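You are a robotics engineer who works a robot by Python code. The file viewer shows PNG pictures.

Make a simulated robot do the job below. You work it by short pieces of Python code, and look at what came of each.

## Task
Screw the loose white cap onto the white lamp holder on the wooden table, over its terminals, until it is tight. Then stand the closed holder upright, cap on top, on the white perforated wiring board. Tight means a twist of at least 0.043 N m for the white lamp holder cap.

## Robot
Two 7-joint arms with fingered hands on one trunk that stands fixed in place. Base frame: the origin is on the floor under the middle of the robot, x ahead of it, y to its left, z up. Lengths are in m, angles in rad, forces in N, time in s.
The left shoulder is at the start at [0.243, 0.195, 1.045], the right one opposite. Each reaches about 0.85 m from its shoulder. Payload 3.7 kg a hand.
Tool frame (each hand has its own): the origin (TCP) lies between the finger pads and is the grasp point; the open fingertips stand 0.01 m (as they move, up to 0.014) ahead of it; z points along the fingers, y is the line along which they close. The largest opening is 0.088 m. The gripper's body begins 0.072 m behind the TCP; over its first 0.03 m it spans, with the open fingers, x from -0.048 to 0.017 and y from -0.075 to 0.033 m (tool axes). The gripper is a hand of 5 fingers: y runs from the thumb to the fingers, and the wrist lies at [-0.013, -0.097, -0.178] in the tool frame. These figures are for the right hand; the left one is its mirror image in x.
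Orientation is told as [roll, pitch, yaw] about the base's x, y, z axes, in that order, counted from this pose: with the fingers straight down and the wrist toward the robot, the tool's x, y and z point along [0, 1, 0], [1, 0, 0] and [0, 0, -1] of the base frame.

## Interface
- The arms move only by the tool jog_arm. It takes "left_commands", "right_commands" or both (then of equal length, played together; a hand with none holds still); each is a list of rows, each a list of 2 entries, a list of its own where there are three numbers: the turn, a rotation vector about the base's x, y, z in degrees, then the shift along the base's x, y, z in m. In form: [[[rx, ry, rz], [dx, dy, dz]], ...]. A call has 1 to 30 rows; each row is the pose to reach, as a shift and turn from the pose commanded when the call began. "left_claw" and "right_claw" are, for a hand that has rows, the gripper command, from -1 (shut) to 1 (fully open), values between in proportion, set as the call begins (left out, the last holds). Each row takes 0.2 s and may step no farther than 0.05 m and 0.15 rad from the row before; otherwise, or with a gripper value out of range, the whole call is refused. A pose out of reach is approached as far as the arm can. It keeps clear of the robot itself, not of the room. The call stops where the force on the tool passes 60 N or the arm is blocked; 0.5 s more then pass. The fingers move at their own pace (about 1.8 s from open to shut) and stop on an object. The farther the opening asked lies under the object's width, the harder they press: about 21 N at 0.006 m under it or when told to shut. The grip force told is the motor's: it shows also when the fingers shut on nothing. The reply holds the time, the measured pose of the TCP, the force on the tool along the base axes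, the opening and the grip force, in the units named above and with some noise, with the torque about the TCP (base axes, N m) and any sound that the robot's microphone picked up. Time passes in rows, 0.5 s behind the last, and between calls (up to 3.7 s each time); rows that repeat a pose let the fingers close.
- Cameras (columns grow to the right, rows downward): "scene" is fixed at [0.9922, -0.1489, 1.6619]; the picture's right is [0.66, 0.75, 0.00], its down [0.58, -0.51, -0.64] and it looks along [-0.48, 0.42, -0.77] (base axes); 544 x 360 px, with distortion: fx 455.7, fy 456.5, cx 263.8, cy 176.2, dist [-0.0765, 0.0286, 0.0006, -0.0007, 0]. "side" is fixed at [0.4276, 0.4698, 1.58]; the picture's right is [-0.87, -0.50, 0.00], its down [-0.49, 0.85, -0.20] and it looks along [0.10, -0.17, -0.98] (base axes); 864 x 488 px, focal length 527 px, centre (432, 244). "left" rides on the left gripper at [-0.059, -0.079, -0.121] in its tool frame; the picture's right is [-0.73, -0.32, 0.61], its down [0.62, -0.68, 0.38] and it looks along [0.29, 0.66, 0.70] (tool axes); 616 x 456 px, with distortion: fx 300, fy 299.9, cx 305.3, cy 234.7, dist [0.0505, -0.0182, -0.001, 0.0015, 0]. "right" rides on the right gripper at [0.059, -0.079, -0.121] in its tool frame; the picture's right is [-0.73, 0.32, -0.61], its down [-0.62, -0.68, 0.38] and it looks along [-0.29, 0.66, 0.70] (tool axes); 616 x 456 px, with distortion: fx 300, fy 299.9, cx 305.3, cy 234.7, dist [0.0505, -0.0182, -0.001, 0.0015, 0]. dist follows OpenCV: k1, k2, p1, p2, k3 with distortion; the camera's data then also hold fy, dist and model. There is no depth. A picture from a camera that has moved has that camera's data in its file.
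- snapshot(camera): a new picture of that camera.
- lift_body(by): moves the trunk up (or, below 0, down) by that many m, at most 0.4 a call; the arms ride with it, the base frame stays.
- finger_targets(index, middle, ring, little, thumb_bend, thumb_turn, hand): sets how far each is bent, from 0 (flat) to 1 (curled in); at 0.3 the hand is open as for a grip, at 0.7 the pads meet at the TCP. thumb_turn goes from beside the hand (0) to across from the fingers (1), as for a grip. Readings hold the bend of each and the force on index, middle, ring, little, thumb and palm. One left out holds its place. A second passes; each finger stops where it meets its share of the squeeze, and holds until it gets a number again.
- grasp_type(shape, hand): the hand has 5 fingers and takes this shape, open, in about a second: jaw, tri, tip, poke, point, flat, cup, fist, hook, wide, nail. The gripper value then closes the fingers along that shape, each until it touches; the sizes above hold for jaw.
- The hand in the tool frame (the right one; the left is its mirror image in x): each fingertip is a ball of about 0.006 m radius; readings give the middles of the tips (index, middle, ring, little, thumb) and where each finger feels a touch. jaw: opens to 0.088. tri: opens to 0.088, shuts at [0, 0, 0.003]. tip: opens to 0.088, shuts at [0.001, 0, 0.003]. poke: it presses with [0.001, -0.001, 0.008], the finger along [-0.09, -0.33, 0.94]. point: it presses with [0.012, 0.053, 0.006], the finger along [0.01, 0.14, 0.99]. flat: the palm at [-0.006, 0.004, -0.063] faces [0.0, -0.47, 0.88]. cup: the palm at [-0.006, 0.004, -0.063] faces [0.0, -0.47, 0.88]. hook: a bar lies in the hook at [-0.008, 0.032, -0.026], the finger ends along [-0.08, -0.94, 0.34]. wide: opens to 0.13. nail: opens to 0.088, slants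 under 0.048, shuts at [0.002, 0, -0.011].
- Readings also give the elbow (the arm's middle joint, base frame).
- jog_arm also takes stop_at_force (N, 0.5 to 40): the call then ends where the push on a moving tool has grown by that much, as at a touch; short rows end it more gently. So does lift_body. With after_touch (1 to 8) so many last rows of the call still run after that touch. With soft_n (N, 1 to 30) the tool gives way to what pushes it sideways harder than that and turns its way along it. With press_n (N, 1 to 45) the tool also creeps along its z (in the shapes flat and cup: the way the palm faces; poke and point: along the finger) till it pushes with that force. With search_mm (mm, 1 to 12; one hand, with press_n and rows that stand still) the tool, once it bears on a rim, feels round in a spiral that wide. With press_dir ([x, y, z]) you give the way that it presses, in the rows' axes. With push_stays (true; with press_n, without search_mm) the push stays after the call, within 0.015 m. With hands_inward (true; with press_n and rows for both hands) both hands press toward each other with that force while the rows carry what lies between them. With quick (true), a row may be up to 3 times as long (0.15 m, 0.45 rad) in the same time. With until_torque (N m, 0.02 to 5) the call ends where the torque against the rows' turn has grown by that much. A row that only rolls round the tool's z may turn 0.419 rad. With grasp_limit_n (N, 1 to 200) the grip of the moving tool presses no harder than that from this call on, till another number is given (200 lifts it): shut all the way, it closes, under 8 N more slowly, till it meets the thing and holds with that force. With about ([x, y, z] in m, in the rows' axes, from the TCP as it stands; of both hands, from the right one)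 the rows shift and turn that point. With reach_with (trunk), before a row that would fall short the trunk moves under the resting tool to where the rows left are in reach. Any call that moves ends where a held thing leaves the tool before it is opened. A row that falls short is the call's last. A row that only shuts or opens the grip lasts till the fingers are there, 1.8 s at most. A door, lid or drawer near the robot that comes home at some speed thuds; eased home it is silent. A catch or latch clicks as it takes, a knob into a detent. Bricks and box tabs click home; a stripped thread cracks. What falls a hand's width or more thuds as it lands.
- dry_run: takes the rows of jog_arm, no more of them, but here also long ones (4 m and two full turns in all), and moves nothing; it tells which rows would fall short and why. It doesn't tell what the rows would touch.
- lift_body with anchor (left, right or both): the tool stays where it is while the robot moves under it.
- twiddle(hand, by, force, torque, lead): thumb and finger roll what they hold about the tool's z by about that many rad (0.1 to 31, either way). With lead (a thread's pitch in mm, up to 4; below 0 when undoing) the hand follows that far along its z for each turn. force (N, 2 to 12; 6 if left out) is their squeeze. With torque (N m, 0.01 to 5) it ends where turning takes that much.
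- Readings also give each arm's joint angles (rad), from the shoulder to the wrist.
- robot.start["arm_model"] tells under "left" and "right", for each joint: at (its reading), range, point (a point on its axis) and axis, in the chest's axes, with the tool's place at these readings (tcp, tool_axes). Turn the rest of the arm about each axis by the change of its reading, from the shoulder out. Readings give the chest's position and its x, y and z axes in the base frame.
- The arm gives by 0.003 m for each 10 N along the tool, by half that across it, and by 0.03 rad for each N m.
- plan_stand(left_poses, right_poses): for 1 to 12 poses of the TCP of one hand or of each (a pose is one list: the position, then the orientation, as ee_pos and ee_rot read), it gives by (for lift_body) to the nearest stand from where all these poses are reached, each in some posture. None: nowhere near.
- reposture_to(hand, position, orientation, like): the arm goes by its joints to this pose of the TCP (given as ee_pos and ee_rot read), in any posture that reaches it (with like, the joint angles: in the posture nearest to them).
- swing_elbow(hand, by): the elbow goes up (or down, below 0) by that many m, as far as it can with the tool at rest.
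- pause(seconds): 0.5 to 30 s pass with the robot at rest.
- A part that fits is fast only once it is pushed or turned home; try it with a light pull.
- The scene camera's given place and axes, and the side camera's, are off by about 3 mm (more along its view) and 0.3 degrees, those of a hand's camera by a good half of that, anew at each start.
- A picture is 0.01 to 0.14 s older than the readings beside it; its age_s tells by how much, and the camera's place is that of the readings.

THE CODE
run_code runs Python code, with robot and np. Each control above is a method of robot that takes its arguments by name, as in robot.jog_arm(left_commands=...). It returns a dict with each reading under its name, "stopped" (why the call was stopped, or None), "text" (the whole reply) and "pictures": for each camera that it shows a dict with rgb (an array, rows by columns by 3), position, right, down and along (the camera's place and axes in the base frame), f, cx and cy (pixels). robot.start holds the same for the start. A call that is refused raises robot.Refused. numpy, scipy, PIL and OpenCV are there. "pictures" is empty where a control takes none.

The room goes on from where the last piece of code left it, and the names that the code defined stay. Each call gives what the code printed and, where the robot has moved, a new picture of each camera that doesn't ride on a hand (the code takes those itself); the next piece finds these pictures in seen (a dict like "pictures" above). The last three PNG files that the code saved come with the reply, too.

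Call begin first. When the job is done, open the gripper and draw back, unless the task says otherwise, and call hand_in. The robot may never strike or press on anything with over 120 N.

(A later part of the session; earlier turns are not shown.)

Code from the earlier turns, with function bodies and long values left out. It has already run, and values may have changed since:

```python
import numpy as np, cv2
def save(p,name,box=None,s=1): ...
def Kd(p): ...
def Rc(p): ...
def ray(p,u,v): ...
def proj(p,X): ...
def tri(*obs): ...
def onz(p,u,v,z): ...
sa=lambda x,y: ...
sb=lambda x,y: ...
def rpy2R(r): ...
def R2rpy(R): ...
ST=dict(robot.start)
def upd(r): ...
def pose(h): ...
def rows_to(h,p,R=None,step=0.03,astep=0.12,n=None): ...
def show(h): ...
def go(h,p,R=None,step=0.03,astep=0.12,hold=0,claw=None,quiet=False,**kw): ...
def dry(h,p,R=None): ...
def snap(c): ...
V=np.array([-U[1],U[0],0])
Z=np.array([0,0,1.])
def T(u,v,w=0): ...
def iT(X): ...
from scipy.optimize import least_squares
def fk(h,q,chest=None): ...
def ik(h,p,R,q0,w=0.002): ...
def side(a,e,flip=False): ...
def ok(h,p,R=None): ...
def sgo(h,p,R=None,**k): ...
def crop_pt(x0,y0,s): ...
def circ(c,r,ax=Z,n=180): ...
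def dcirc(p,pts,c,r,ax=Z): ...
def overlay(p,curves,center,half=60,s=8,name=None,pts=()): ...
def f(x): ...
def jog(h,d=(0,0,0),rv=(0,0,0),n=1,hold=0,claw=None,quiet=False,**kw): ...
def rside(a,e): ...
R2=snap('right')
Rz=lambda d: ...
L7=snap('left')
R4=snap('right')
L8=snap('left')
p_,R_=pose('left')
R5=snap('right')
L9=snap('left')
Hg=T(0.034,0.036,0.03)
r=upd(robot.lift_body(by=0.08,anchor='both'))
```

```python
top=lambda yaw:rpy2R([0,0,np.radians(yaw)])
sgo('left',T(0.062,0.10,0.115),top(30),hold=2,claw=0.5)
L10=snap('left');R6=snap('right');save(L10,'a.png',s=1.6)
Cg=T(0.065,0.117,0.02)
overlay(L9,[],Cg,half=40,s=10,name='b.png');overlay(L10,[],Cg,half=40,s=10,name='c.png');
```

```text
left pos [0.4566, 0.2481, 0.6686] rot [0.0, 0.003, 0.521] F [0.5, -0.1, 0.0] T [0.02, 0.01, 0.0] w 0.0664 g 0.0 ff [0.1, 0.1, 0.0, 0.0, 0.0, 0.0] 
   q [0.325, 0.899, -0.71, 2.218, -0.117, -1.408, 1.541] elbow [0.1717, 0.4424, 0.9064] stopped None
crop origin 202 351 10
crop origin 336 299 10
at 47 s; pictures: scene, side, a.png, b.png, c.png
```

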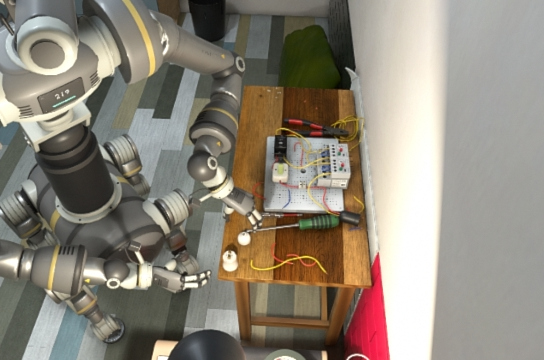

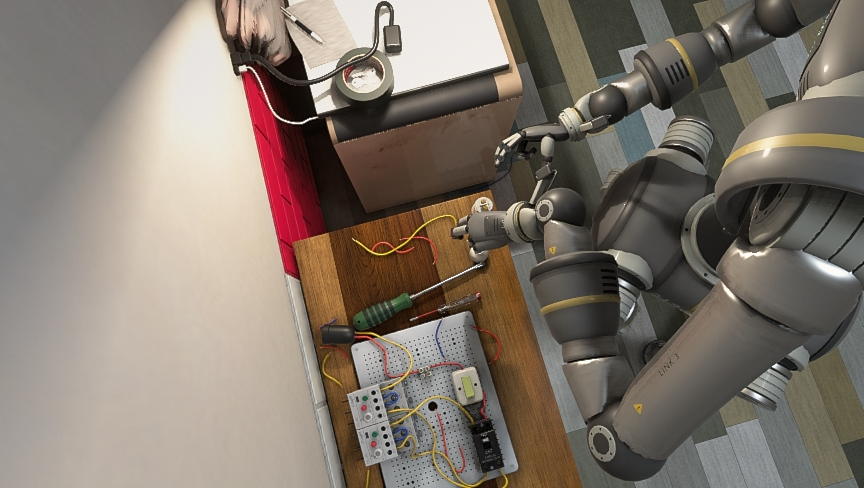

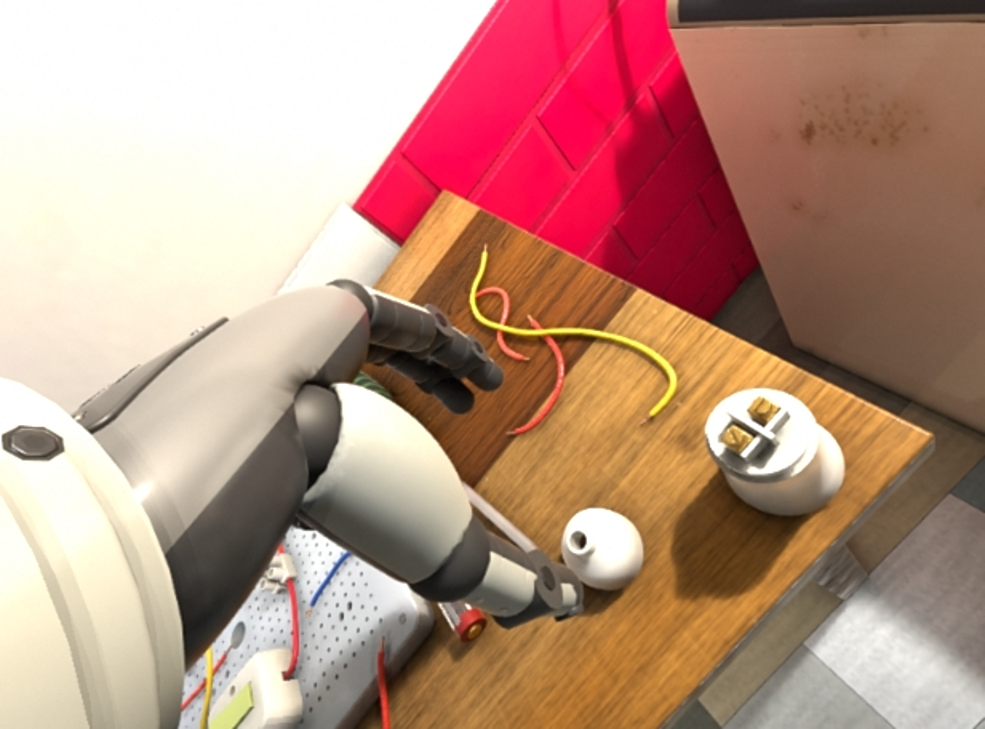

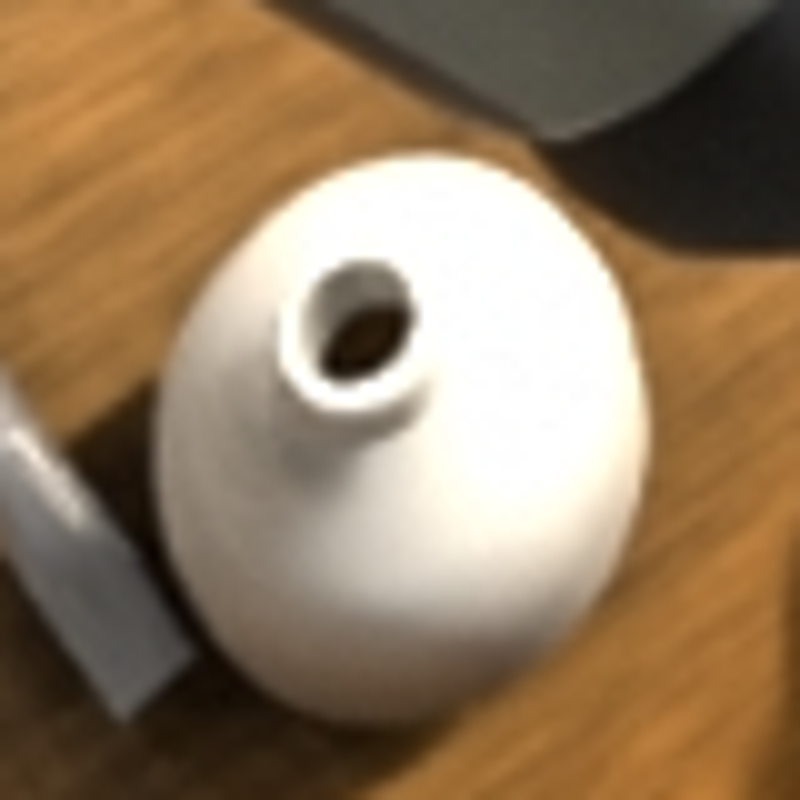

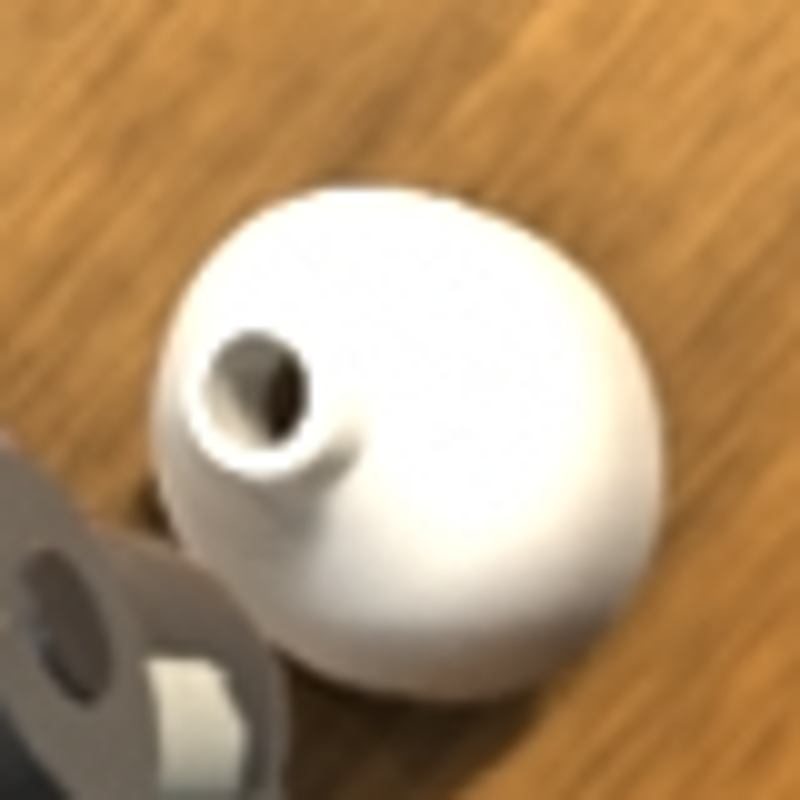

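```python
c9=crop_pt(202,351,10);c10=crop_pt(336,299,10);cr2=crop_pt(140,290,10)
X,e=tri((L9,*c9(358,321)),(L10,*c10(257,387)),(R2,*cr2(323,251)));print('cap top',X,iT(X),e)
X2,e=tri((L9,*c9(358,321)),(L10,*c10(257,387)));print('cap top L',X2,iT(X2),e)
Ct=X
# silhouette profile: radius at closest approach of ray to vertical axis
def prof(p,pts,c):
    out=[]
    for u,v in pts:
        o,w=ray(p,u,v);t=((c-o)[:2]@w[:2])/(w[:2]@w[:2]);Xp=o+t*w
        out.append((np.linalg.norm((Xp-c)[:2]),Xp[2]))
    return np.array(out)
print(prof(R2,[cr2(*x) for x in[(705,320),(640,245),(570,192),(480,189),(415,215),(430,618),(370,590),(310,520),(283,440),(300,360)]],Ct))
cc=lambda z,r:circ([Ct[0],Ct[1],z],r)
cs2=[cc(.558,.0175),cc(.571,.0175),cc(.579,.014),cc(Ct[2],.0055)]
overlay(R2,cs2,Cg,half=40,s=10,name='a.png');overlay(L9,cs2,Cg,half=40,s=10,name='b.png');overlay(L10,cs2,Cg,half=40,s=10,name='c.png');
```

```text
cap top [0.4468 0.263  0.5901] [0.0669 0.1178 0.0371] [0.0007, 0.0018, 0.0019]
cap top L [0.4444 0.2607 0.5967] [0.0636 0.1178 0.0437] [0.0, 0.0]
[[0.0184 0.5564]
 [0.0194 0.5674]
 [0.0187 0.5767]
 [0.0139 0.5833]
 [0.0088 0.5861]
 [0.0152 0.5572]
 [0.0163 0.5639]
 [0.0149 0.5731]
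 [0.0114 0.5803]
 [0.0058 0.5843]]
crop origin 143 288 10
crop origin 202 351 10
crop origin 336 299 10
at 47 s; pictures: a.png, b.png, c.png
```

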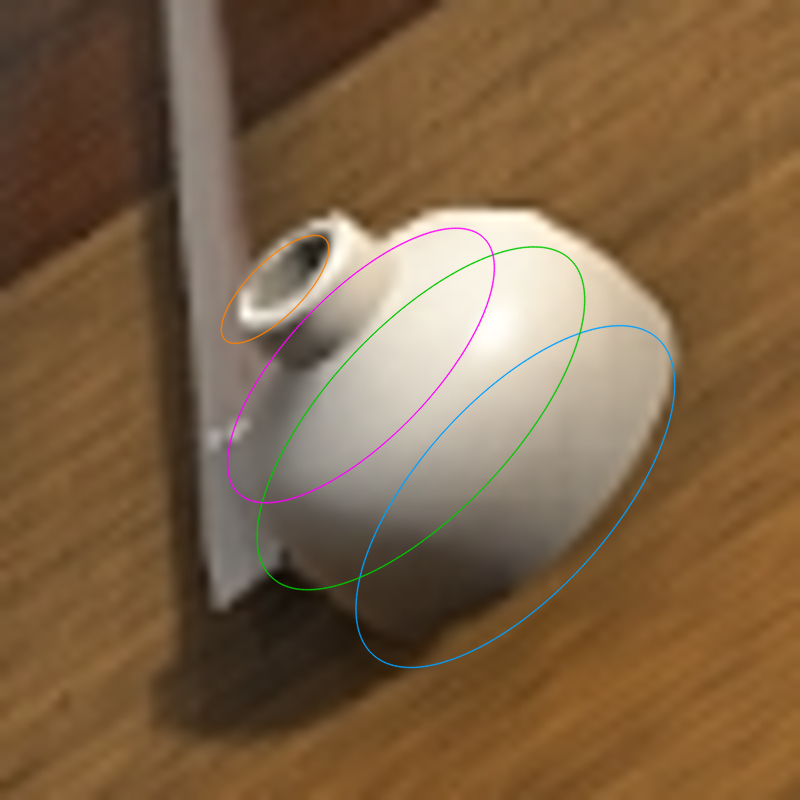

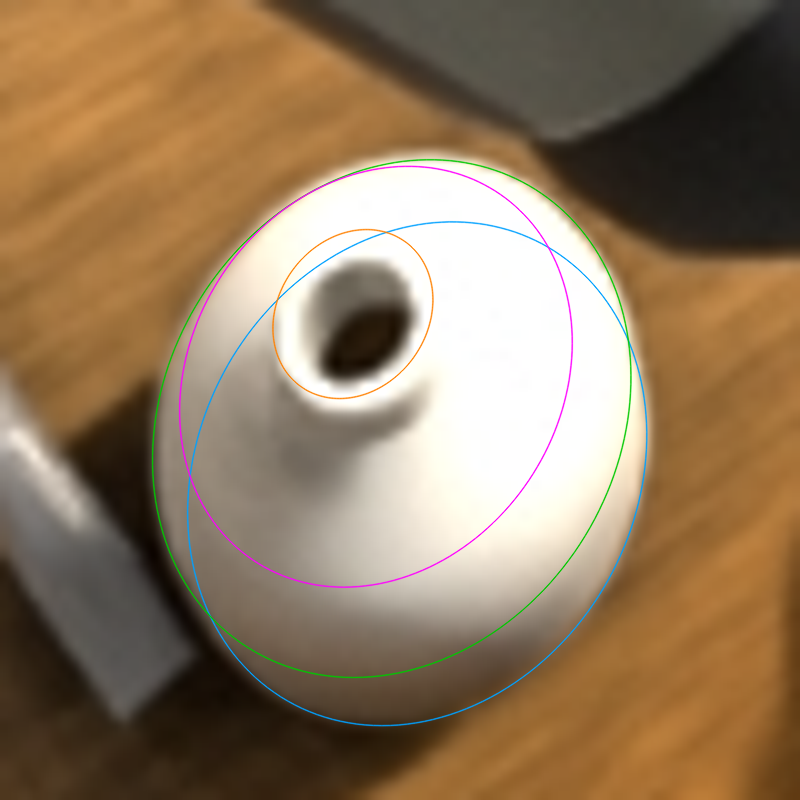

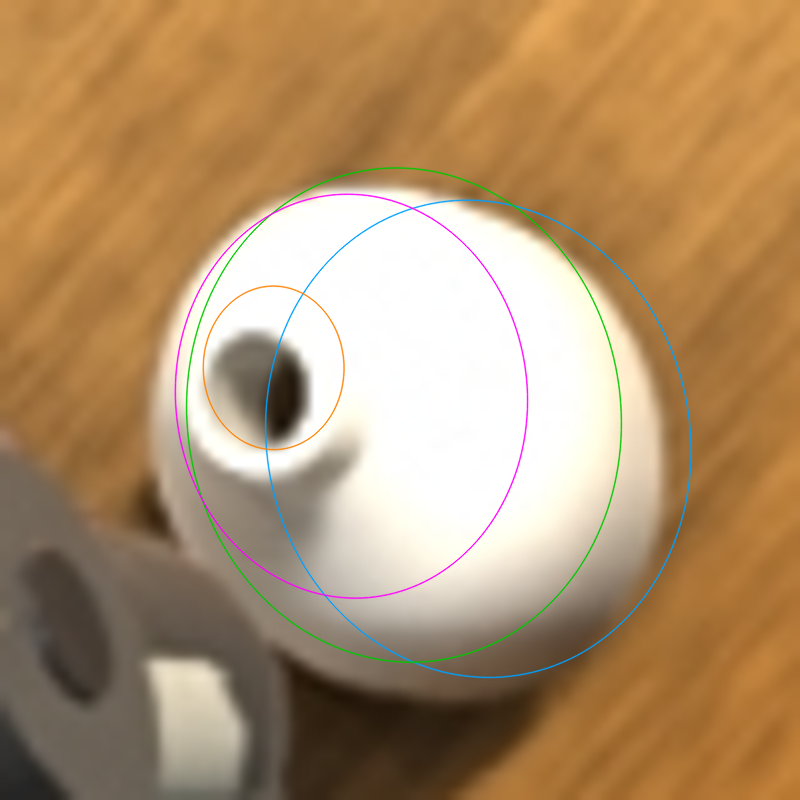

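```python
Cc=np.array([0.4457,0.2633,0.558])
sgo('left',Cc+[0,0,0.05],top(30),hold=2,claw=0.3)
L11=snap('left')
cc=lambda z,r:circ([Cc[0],Cc[1],z],r)
cs2=[cc(.558,.0175),cc(.571,.0175),cc(.579,.014),cc(.590,.0055)]
overlay(L11,cs2,Cg,half=60,s=7,name='a.png')
sgo('left',Cc+[0,0,0.016],top(30),step=0.005,hold=2,stop_at_force=3)
L12=snap('left');R7=snap('right')
p_,R_=pose('left');tips=[p_+R_@np.array(t) for t in ST['left_fingertips']];print(np.array(tips))
overlay(L12,cs2,Cg,half=70,s=6,name='b.png',pts=tips);overlay(R7,cs2,Cg,half=60,s=7,name='c.png',pts=tips);
```

```text
left pos [0.4454, 0.2623, 0.607] rot [-0.001, -0.001, 0.525] F [-0.3, -1.4, -0.1] T [0.03, -0.02, -0.04] w 0.0578 g 0.0 ff [0.0, 0.0, 0.0, 0.0, 0.0, 0.0] 
   q [0.278, 0.864, -0.745, 2.028, -0.213, -1.234, 1.614] elbow [0.1606, 0.435, 0.8973] stopped None
crop origin 293 246 7
left pos [0.4455, 0.2625, 0.5746] rot [-0.001, -0.001, 0.525] F [0.8, 0.1, 0.6] T [-0.01, 0.0, 0.01] w 0.0581 g 0.2 ff [0.0, 0.0, 0.0, 0.0, 0.0, 0.1] 
   q [0.279, 0.806, -0.759, 1.913, -0.262, -1.161, 1.63] elbow [0.1574, 0.4206, 0.8846] stopped None
[[0.4786 0.2737 0.57  ]
 [0.4719 0.2863 0.5715]
 [0.4312 0.2779 0.6201]
 [0.4238 0.2853 0.6255]
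 [0.4153 0.2451 0.5719]]
crop origin 249 221 6
crop origin 123 268 7
at 50 s; pictures: scene, side, a.png, b.png, c.png
```

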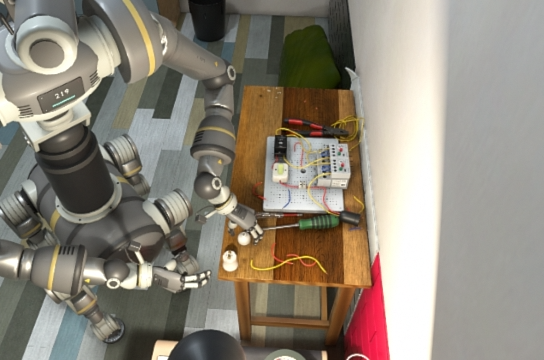

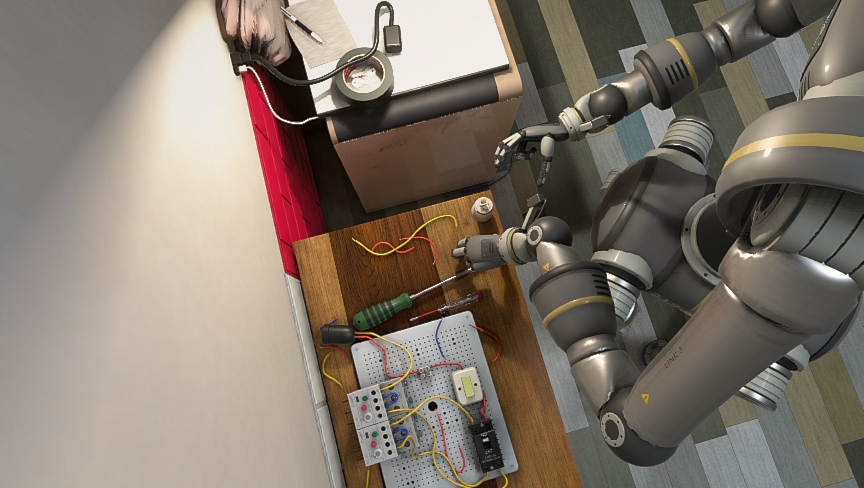

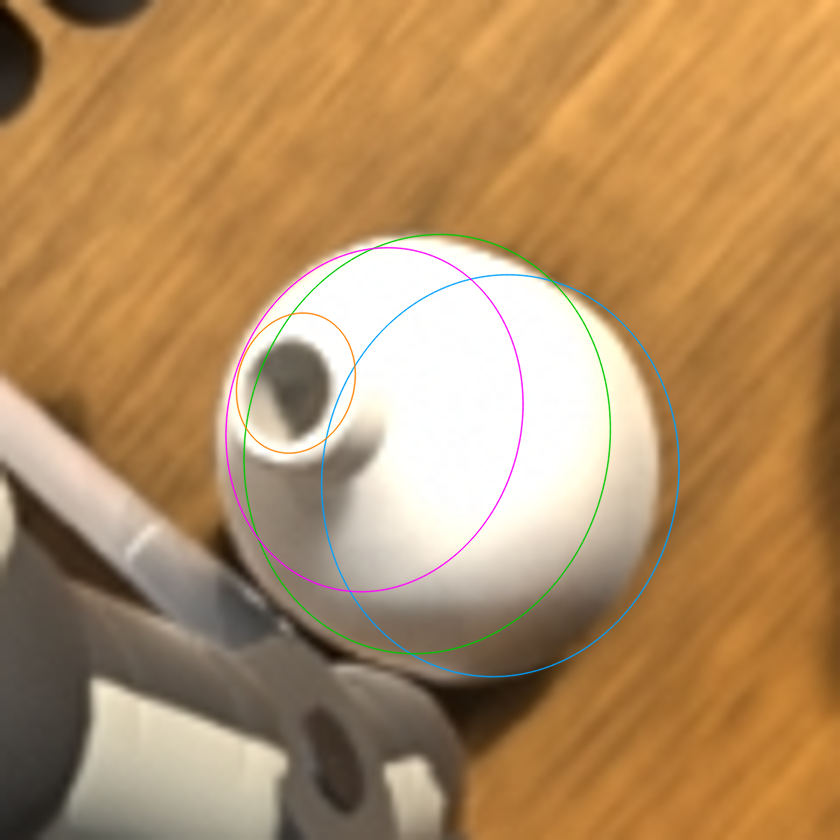

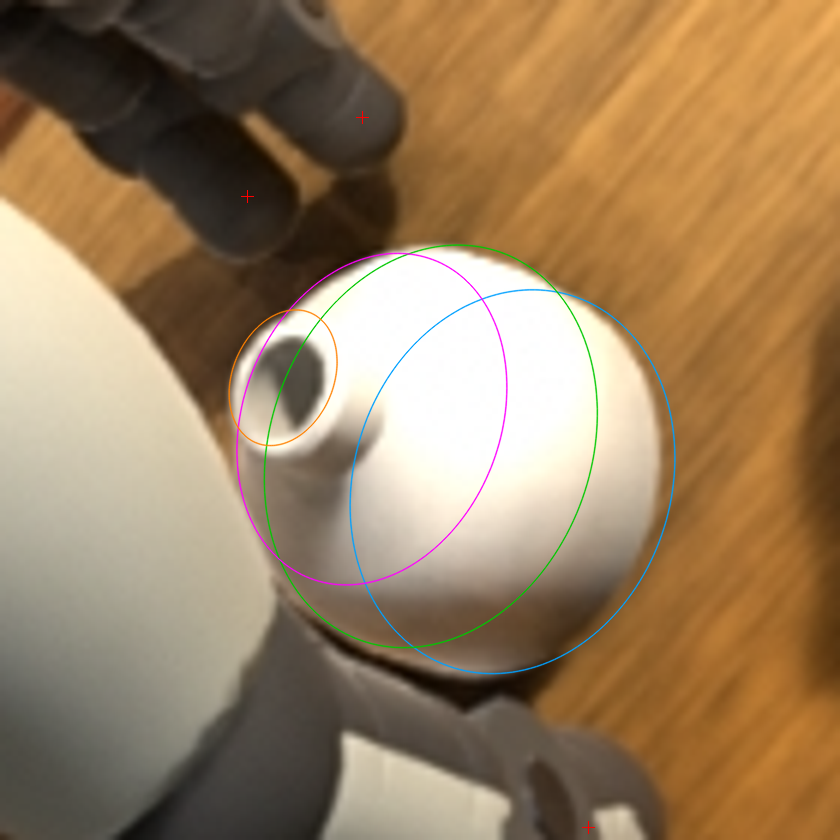

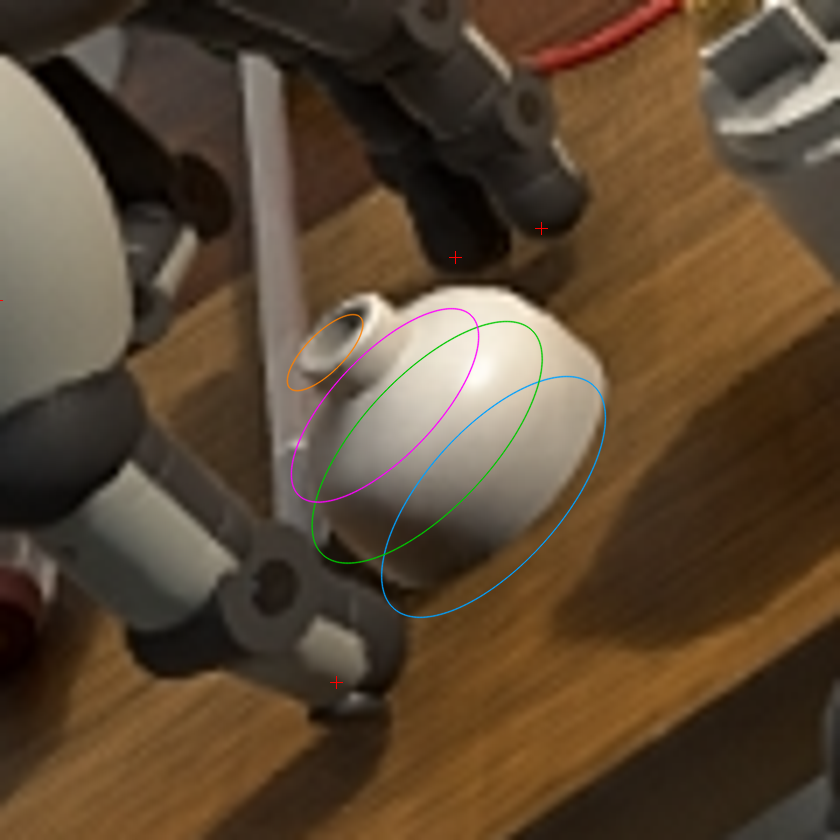

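```python
jog('left',(0,0.0008,-0.004),n=4,hold=1,stop_at_force=3)
jog('left',hold=9,claw=-1,grasp_limit_n=6)
L13=snap('left');R8=snap('right')
p_,R_=pose('left');tips=[p_+R_@np.array(t) for t in ST['left_fingertips']];print(np.array(tips),ST['left_fingertips'])
overlay(L13,cs2,Cg,half=70,s=6,name='b.png',pts=tips);overlay(R8,cs2,Cg,half=60,s=7,name='c.png',pts=tips);
```

```text
left pos [0.4467, 0.2635, 0.5722] rot [-0.001, -0.003, 0.525] F [0.5, 0.4, -0.1] T [0.0, 0.01, -0.03] w 0.0581 g 0.0 ff [0.0, 0.0, 0.0, 0.0, 0.1, 0.1] 
   q [0.279, 0.801, -0.759, 1.899, -0.265, -1.15, 1.63] elbow [0.159, 0.4216, 0.8827] stopped None
  >> left joints allow a turn about the tool's z of: [5.934, -4.363]
left pos [0.4466, 0.2634, 0.5723] rot [-0.001, -0.003, 0.525] F [0.0, 0.5, 0.6] T [-0.01, 0.0, 0.01] w 0.027 g 4.2 ff [2.3, 2.8, 0.0, 0.0, 4.8, 0.1] 
   q [0.279, 0.801, -0.759, 1.899, -0.265, -1.15, 1.63] elbow [0.159, 0.4216, 0.8827] stopped None
  >> left joints allow a turn about the tool's z of: [5.934, -4.363]
[[0.4661 0.2649 0.5692]
 [0.4584 0.2794 0.5681]
 [0.4319 0.2795 0.6243]
 [0.4255 0.2865 0.6289]
 [0.4257 0.2512 0.5693]] [[-0.0085, 0.0176, 0.0032], [0.0079, 0.0182, 0.0042], [0.0212, -0.0045, -0.052], [0.0305, -0.0065, -0.0567], [-0.0001, -0.0242, 0.0029]]
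crop origin 248 218 6
crop origin 123 268 7
at 55 s; pictures: scene, side, b.png, c.png
```

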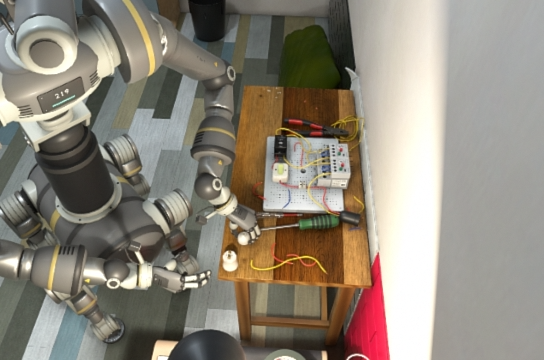

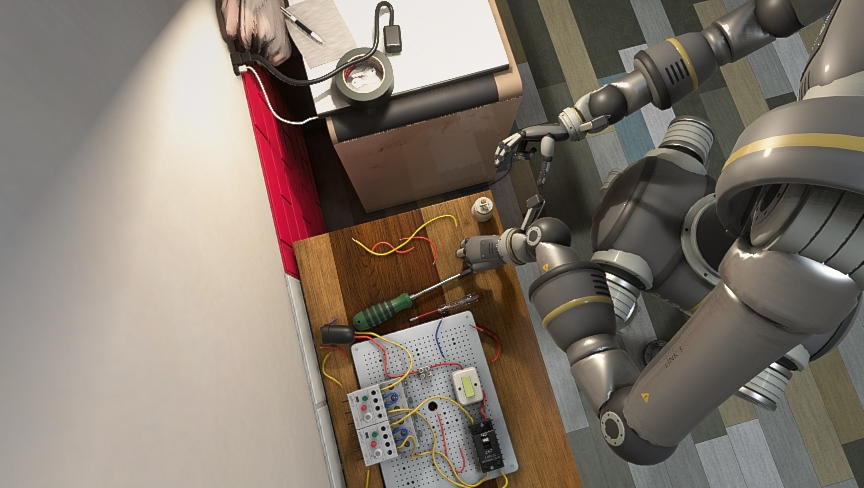

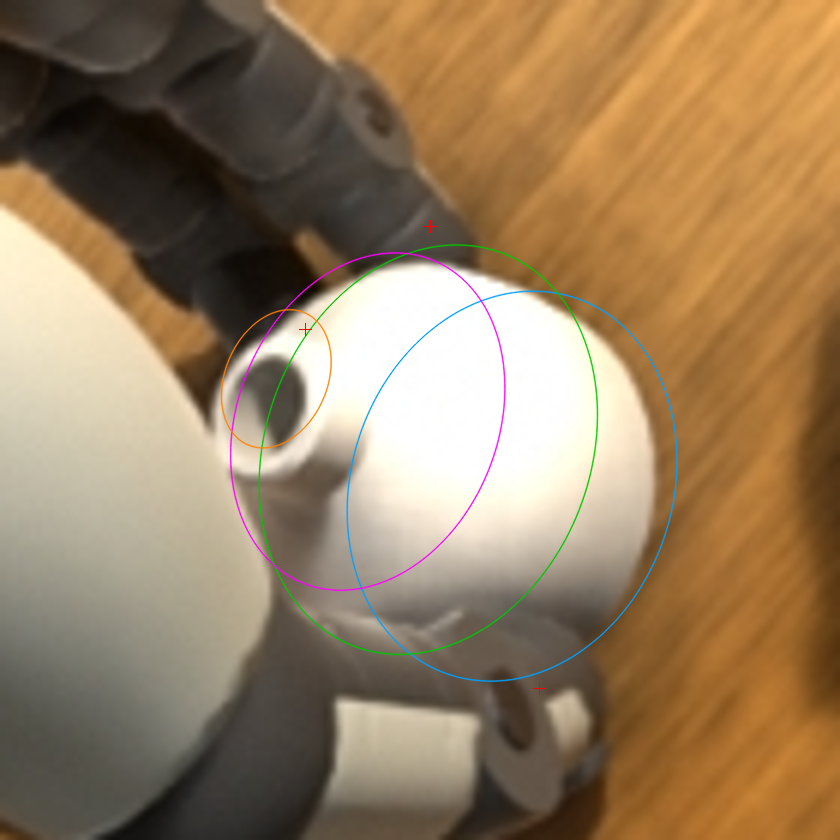

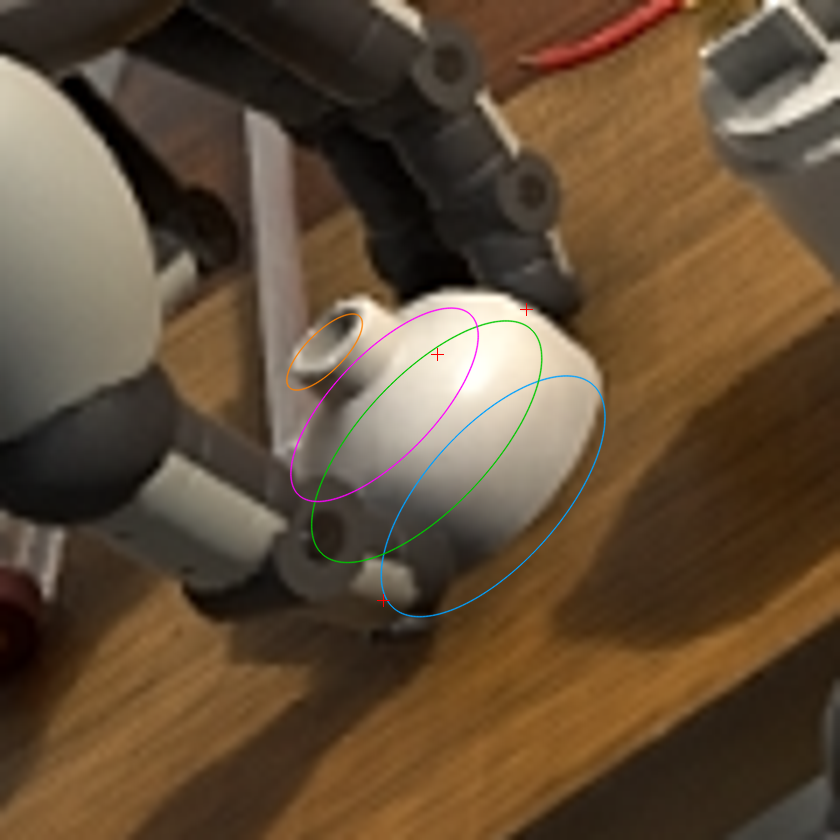

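```python
pC,RC=pose('left')
jog('left',-0.002*V+0.015*Z,n=4)
jog('left',0.07*Z,n=5,hold=2)
L14=snap('left');R9=snap('right')
p_,R_=pose('left');print(ST['left_fingertips'])
def capc(p_,R_,off=(0,-0.0024,0.0143)):
    c=p_+R_@np.array(off);a=-R_[:,2]
    return [circ(c,.0175,a),circ(c+.013*a,.0175,a),circ(c+.032*a,.0055,a)]
overlay(L14,capc(p_,R_),p_,half=70,s=6,name='b.png');overlay(R9,capc(p_,R_),p_,half=50,s=8,name='c.png');save(L14,'a.png',s=1.6)
```

```text
left pos [0.447, 0.2626, 0.5867] rot [-0.001, -0.003, 0.525] F [0.8, -0.6, -0.3] T [-0.01, -0.06, 0.01] w 0.0263 g 4.4 ff [2.7, 2.5, 0.0, 0.1, 5.0, 0.1] 
   q [0.288, 0.833, -0.766, 1.957, -0.241, -1.192, 1.63] elbow [0.1643, 0.4264, 0.8896] stopped None
  >> left joints allow a turn about the tool's z of: [1.396, -2.967]
left pos [0.4469, 0.2619, 0.6547] rot [-0.001, -0.003, 0.525] F [-0.1, -0.1, -0.4] T [-0.01, -0.02, 0.01] w 0.027 g 3.7 ff [2.8, 2.8, 0.0, 0.0, 5.2, 0.0] 
   q [0.286, 0.937, -0.714, 2.189, -0.138, -1.347, 1.592] elbow [0.1653, 0.4521, 0.9171] stopped None
  >> left joints allow a turn about the tool's z of: [1.222, -2.094]
[[-0.0085, 0.0176, 0.0032], [0.0079, 0.0182, 0.0042], [0.0212, -0.0045, -0.052], [0.03, -0.0061, -0.0565], [-0.0013, -0.0228, 0.0023]]
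crop origin 247 221 6
crop origin 61 217 8
at 57 s; pictures: scene, side, b.png, c.png, a.png
```

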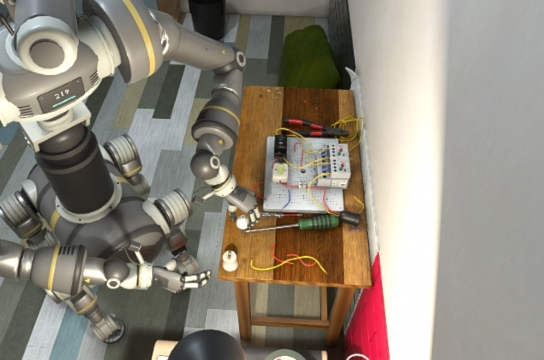

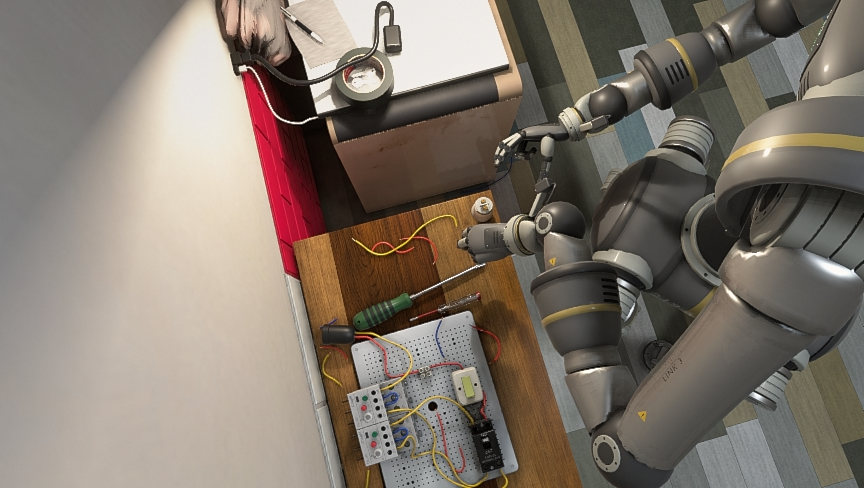

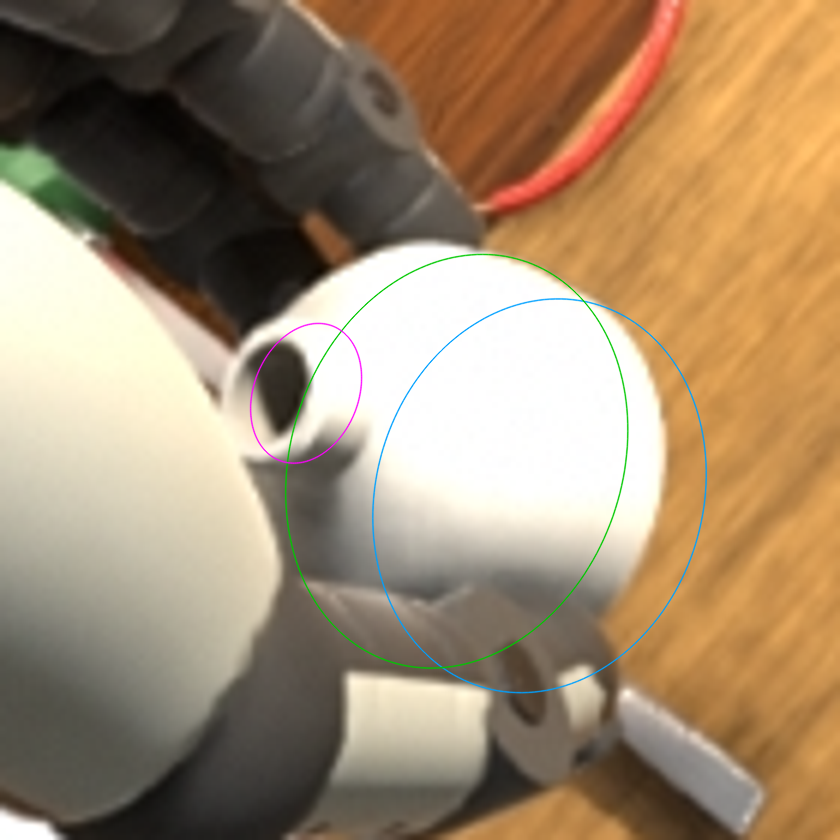

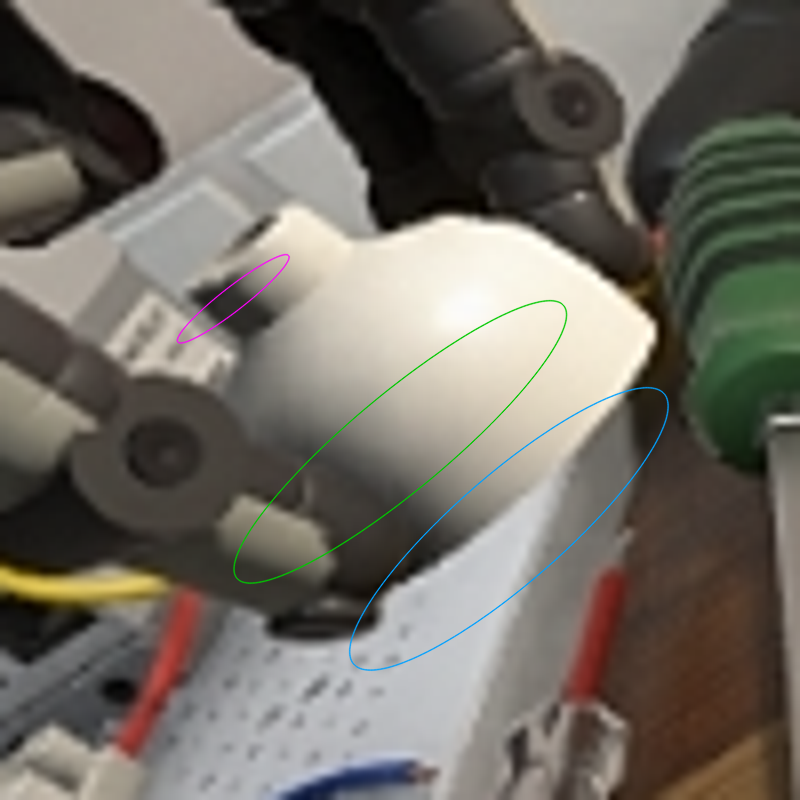

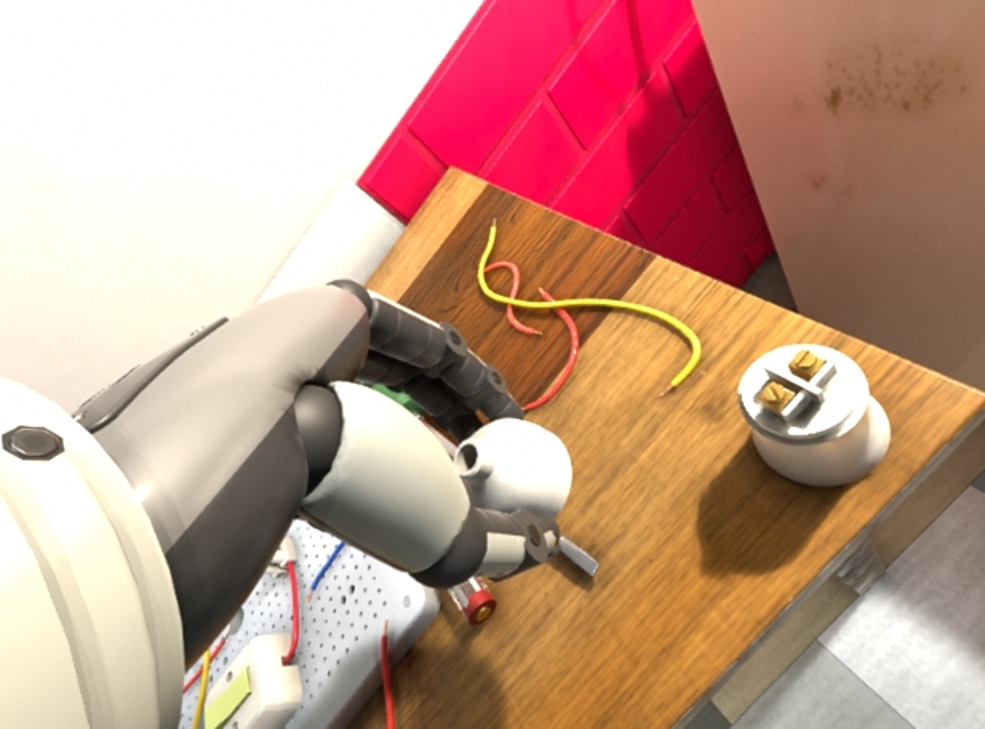

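```python
Hh=T(0.034,0.036,0.005)
def holc(b,ax=Z): return [circ(b,.021,ax),circ(b+.040*ax,.0175,ax),circ(b+.045*ax,.016,ax)]
overlay(L14,holc(Hh),Hh+.03*Z,half=60,s=7,name='a.png');overlay(L10,holc(Hh),Hh+.03*Z,half=60,s=7,name='b.png');overlay(R9,holc(Hh),Hh+.03*Z,half=50,s=8,name='c.png');print(Hh)
```

```text
crop origin 452 188 7
crop origin 426 215 7
crop origin 204 237 8
[0.4815 0.182  0.558 ]
at 57 s; pictures: a.png, b.png, c.png
```

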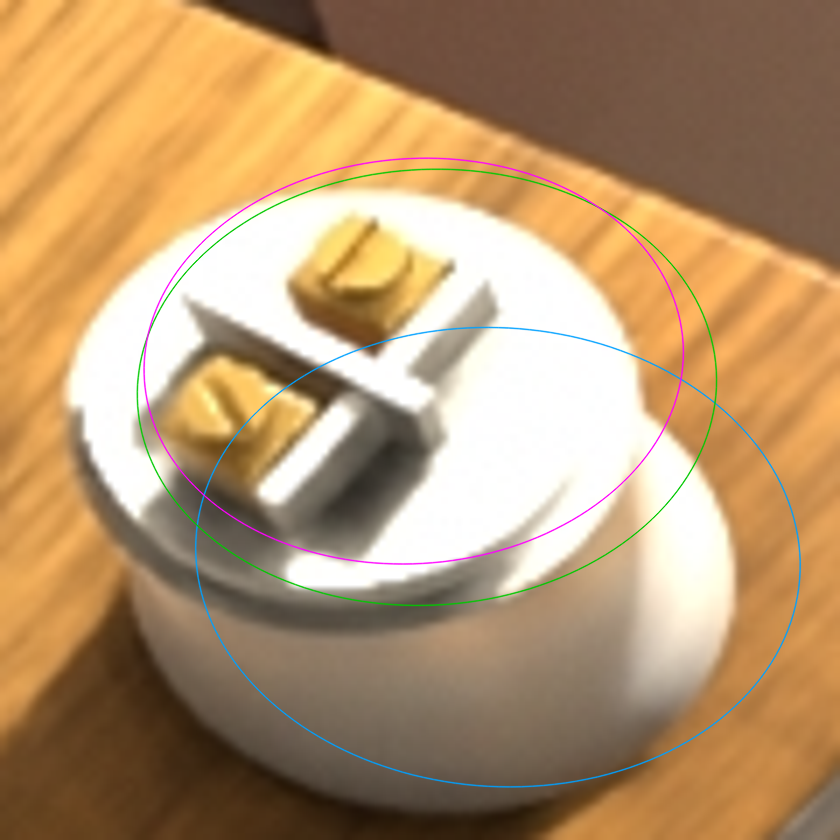

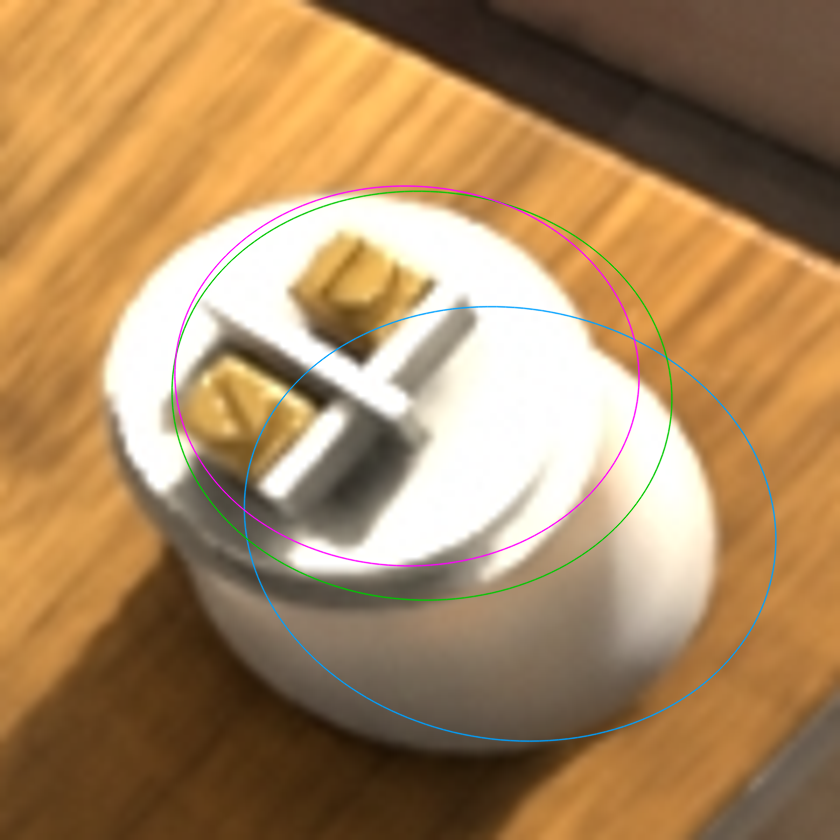

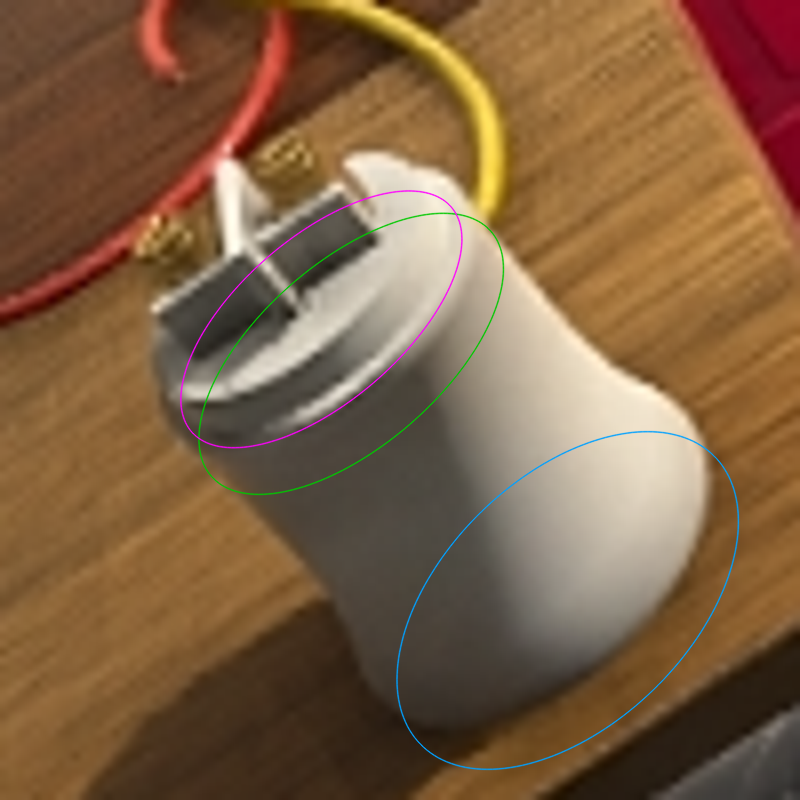

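```python
def cp(o,pts): f=crop_pt(*o);return [f(*x) for x in pts]
D={'L14':(L14,cp((452,188,7),[(135,610),(200,725),(320,790),(450,815),(600,785),(700,690),(737,580),(700,465)]),cp((452,188,7),[(180,590),(330,632),(450,615),(560,555),(630,450)]),cp((452,188,7),[(67,395),(130,275),(250,205),(370,188),(300,585),(420,570),(520,525),(570,480)])),
'L10':(L10,cp((426,215,7),[(200,595),(300,700),(480,755),(630,705),(715,540),(670,400)]),cp((426,215,7),[(200,570),(350,608),(490,580),(590,470)]),cp((426,215,7),[(104,385),(180,250),(330,193),(320,573),(480,530)])),
'R9':(R9,cp((204,237,8),[(365,680),(440,730),(540,690),(640,615),(710,480),(690,415)]),cp((204,237,8),[(220,445),(330,410),(430,330),(470,220)]),cp((204,237,8),[(190,400),(260,385),(350,315),(385,153)]))}
def res(k,c,x):
    p,b,sh,nk=D[k]
    return np.r_[dcirc(p,b,c,x[0]),dcirc(p,sh,c+x[1]*Z,x[2]),dcirc(p,nk,c+x[3]*Z,x[4])]
def f(x): return np.r_[res('L14',x[:3],x[6:]),res('L10',x[:3],x[6:]),res('R9',x[3:6],x[6:]),(x[6]-.0208)*2000,(x[8]-.0175)*2000]
s2=least_squares(f,np.r_[Hh+[-.002,.003,0.002],Hh+[-.002,.003,0.002],.021,.04,.0175,.045,.016],x_scale=0.001,diff_step=1e-4);print(s2.x,s2.fun.round(1))
x=s2.x
hc=lambda b:[circ(b,x[6]),circ(b+x[7]*Z,x[8]),circ(b+x[9]*Z,x[10])]
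overlay(L14,hc(x[:3]),Hh+.03*Z,half=60,s=7,name='a.png');overlay(R9,hc(x[3:6]),Hh+.03*Z,half=50,s=8,name='c.png');
HL=x[:3].copy();HR=x[3:6].copy();HG=x[6:].copy()
```

```text
[0.4817 0.1871 0.555  0.4864 0.1899 0.5586 0.022  0.0398 0.0179 0.0456
 0.0164] [0.1 0.7 0.2 0.9 1.4 0.2 0.2 0.5 0.3 0.5 0.4 0.4 0.7 0.8 1.  1.3 0.8 0.1
 0.3 0.5 1.2 0.2 1.  0.5 0.9 0.8 1.6 0.6 1.1 0.7 0.4 1.4 0.7 1.2 1.  1.4
 0.2 0.8 0.8 0.2 0.7 0.2 0.5 0.3 0.6 0.1 0.1 0.3 0.6 0.6 2.5 0.7]
crop origin 452 188 7
crop origin 204 237 8
at 57 s; pictures: a.png, c.png
```

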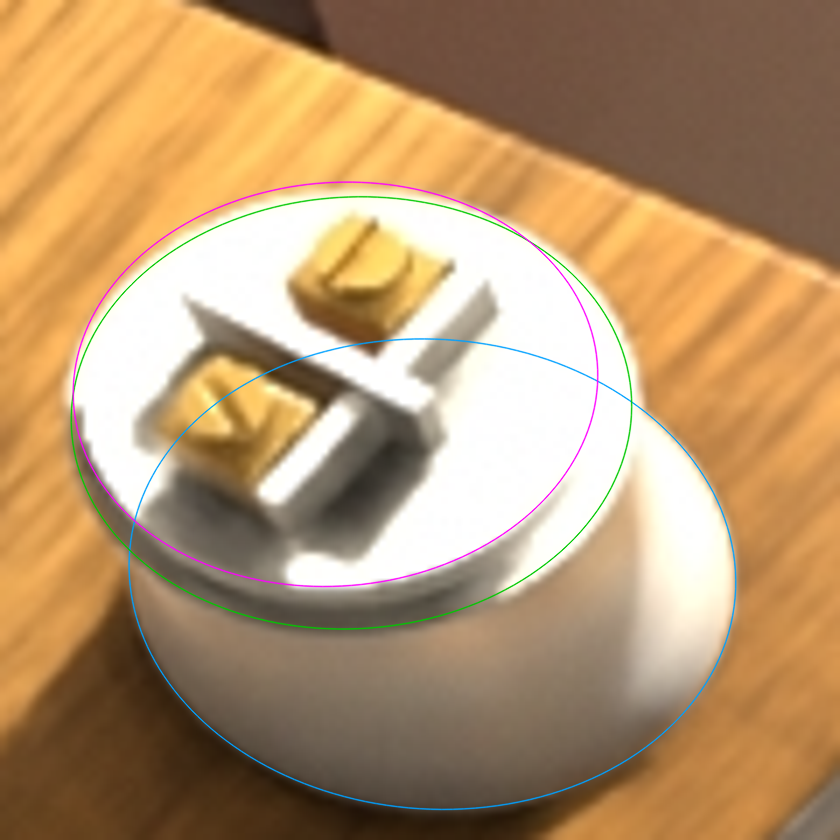

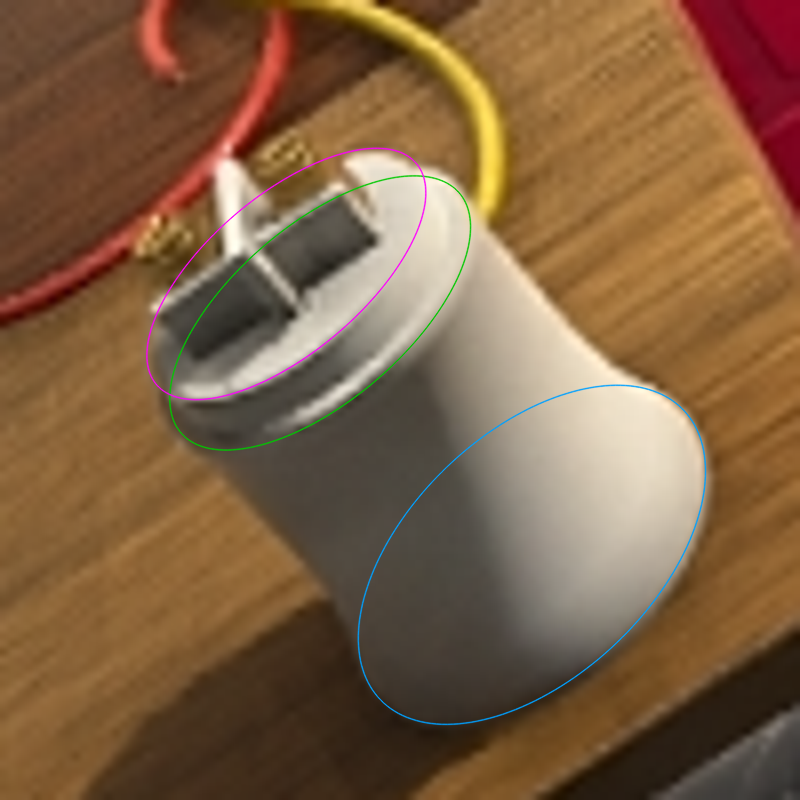

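```python
pr,Rr_=np.array([0.4509,0.0991,0.6239]),rpy2R([1.223,-0.007,0.084])
def tl(X): return Rr_.T@(X-pr)
for nm,a,b,c in[('idxDIP',(775,503),(805,524),(900,365)),('idxPIP',(857,508),(878,530),None),('ringPIP',(858,608),(875,613),None),('ringDIP',(908,690),(922,685),None)]:
    obs=[(L7,a[0]/1.6,a[1]/1.6),(L9,b[0]/1.6,b[1]/1.6)]+([(L8,c[0]/1.6,c[1]/1.6)] if c else [])
    X,e=tri(*obs);print(nm,tl(X),e)
save(L7,'a.png',(420,280,616,456),5);save(L9,'b.png',(420,280,616,456),5)
Sx=snap('side');save(Sx,'c.png',(440,100,620,260),6)
```

```text
idxDIP [ 0.01    0.0453 -0.0088] [0.0001, 0.0005, 0.0003]
idxPIP [ 0.0129  0.0405 -0.0293] [0.0, 0.0]
ringPIP [-0.0534  0.035  -0.0357] [0.0002, 0.0002]
ringDIP [-0.0382  0.0047 -0.0365] [0.0004, 0.0004]
at 57 s; pictures: a.png, b.png, c.png
```

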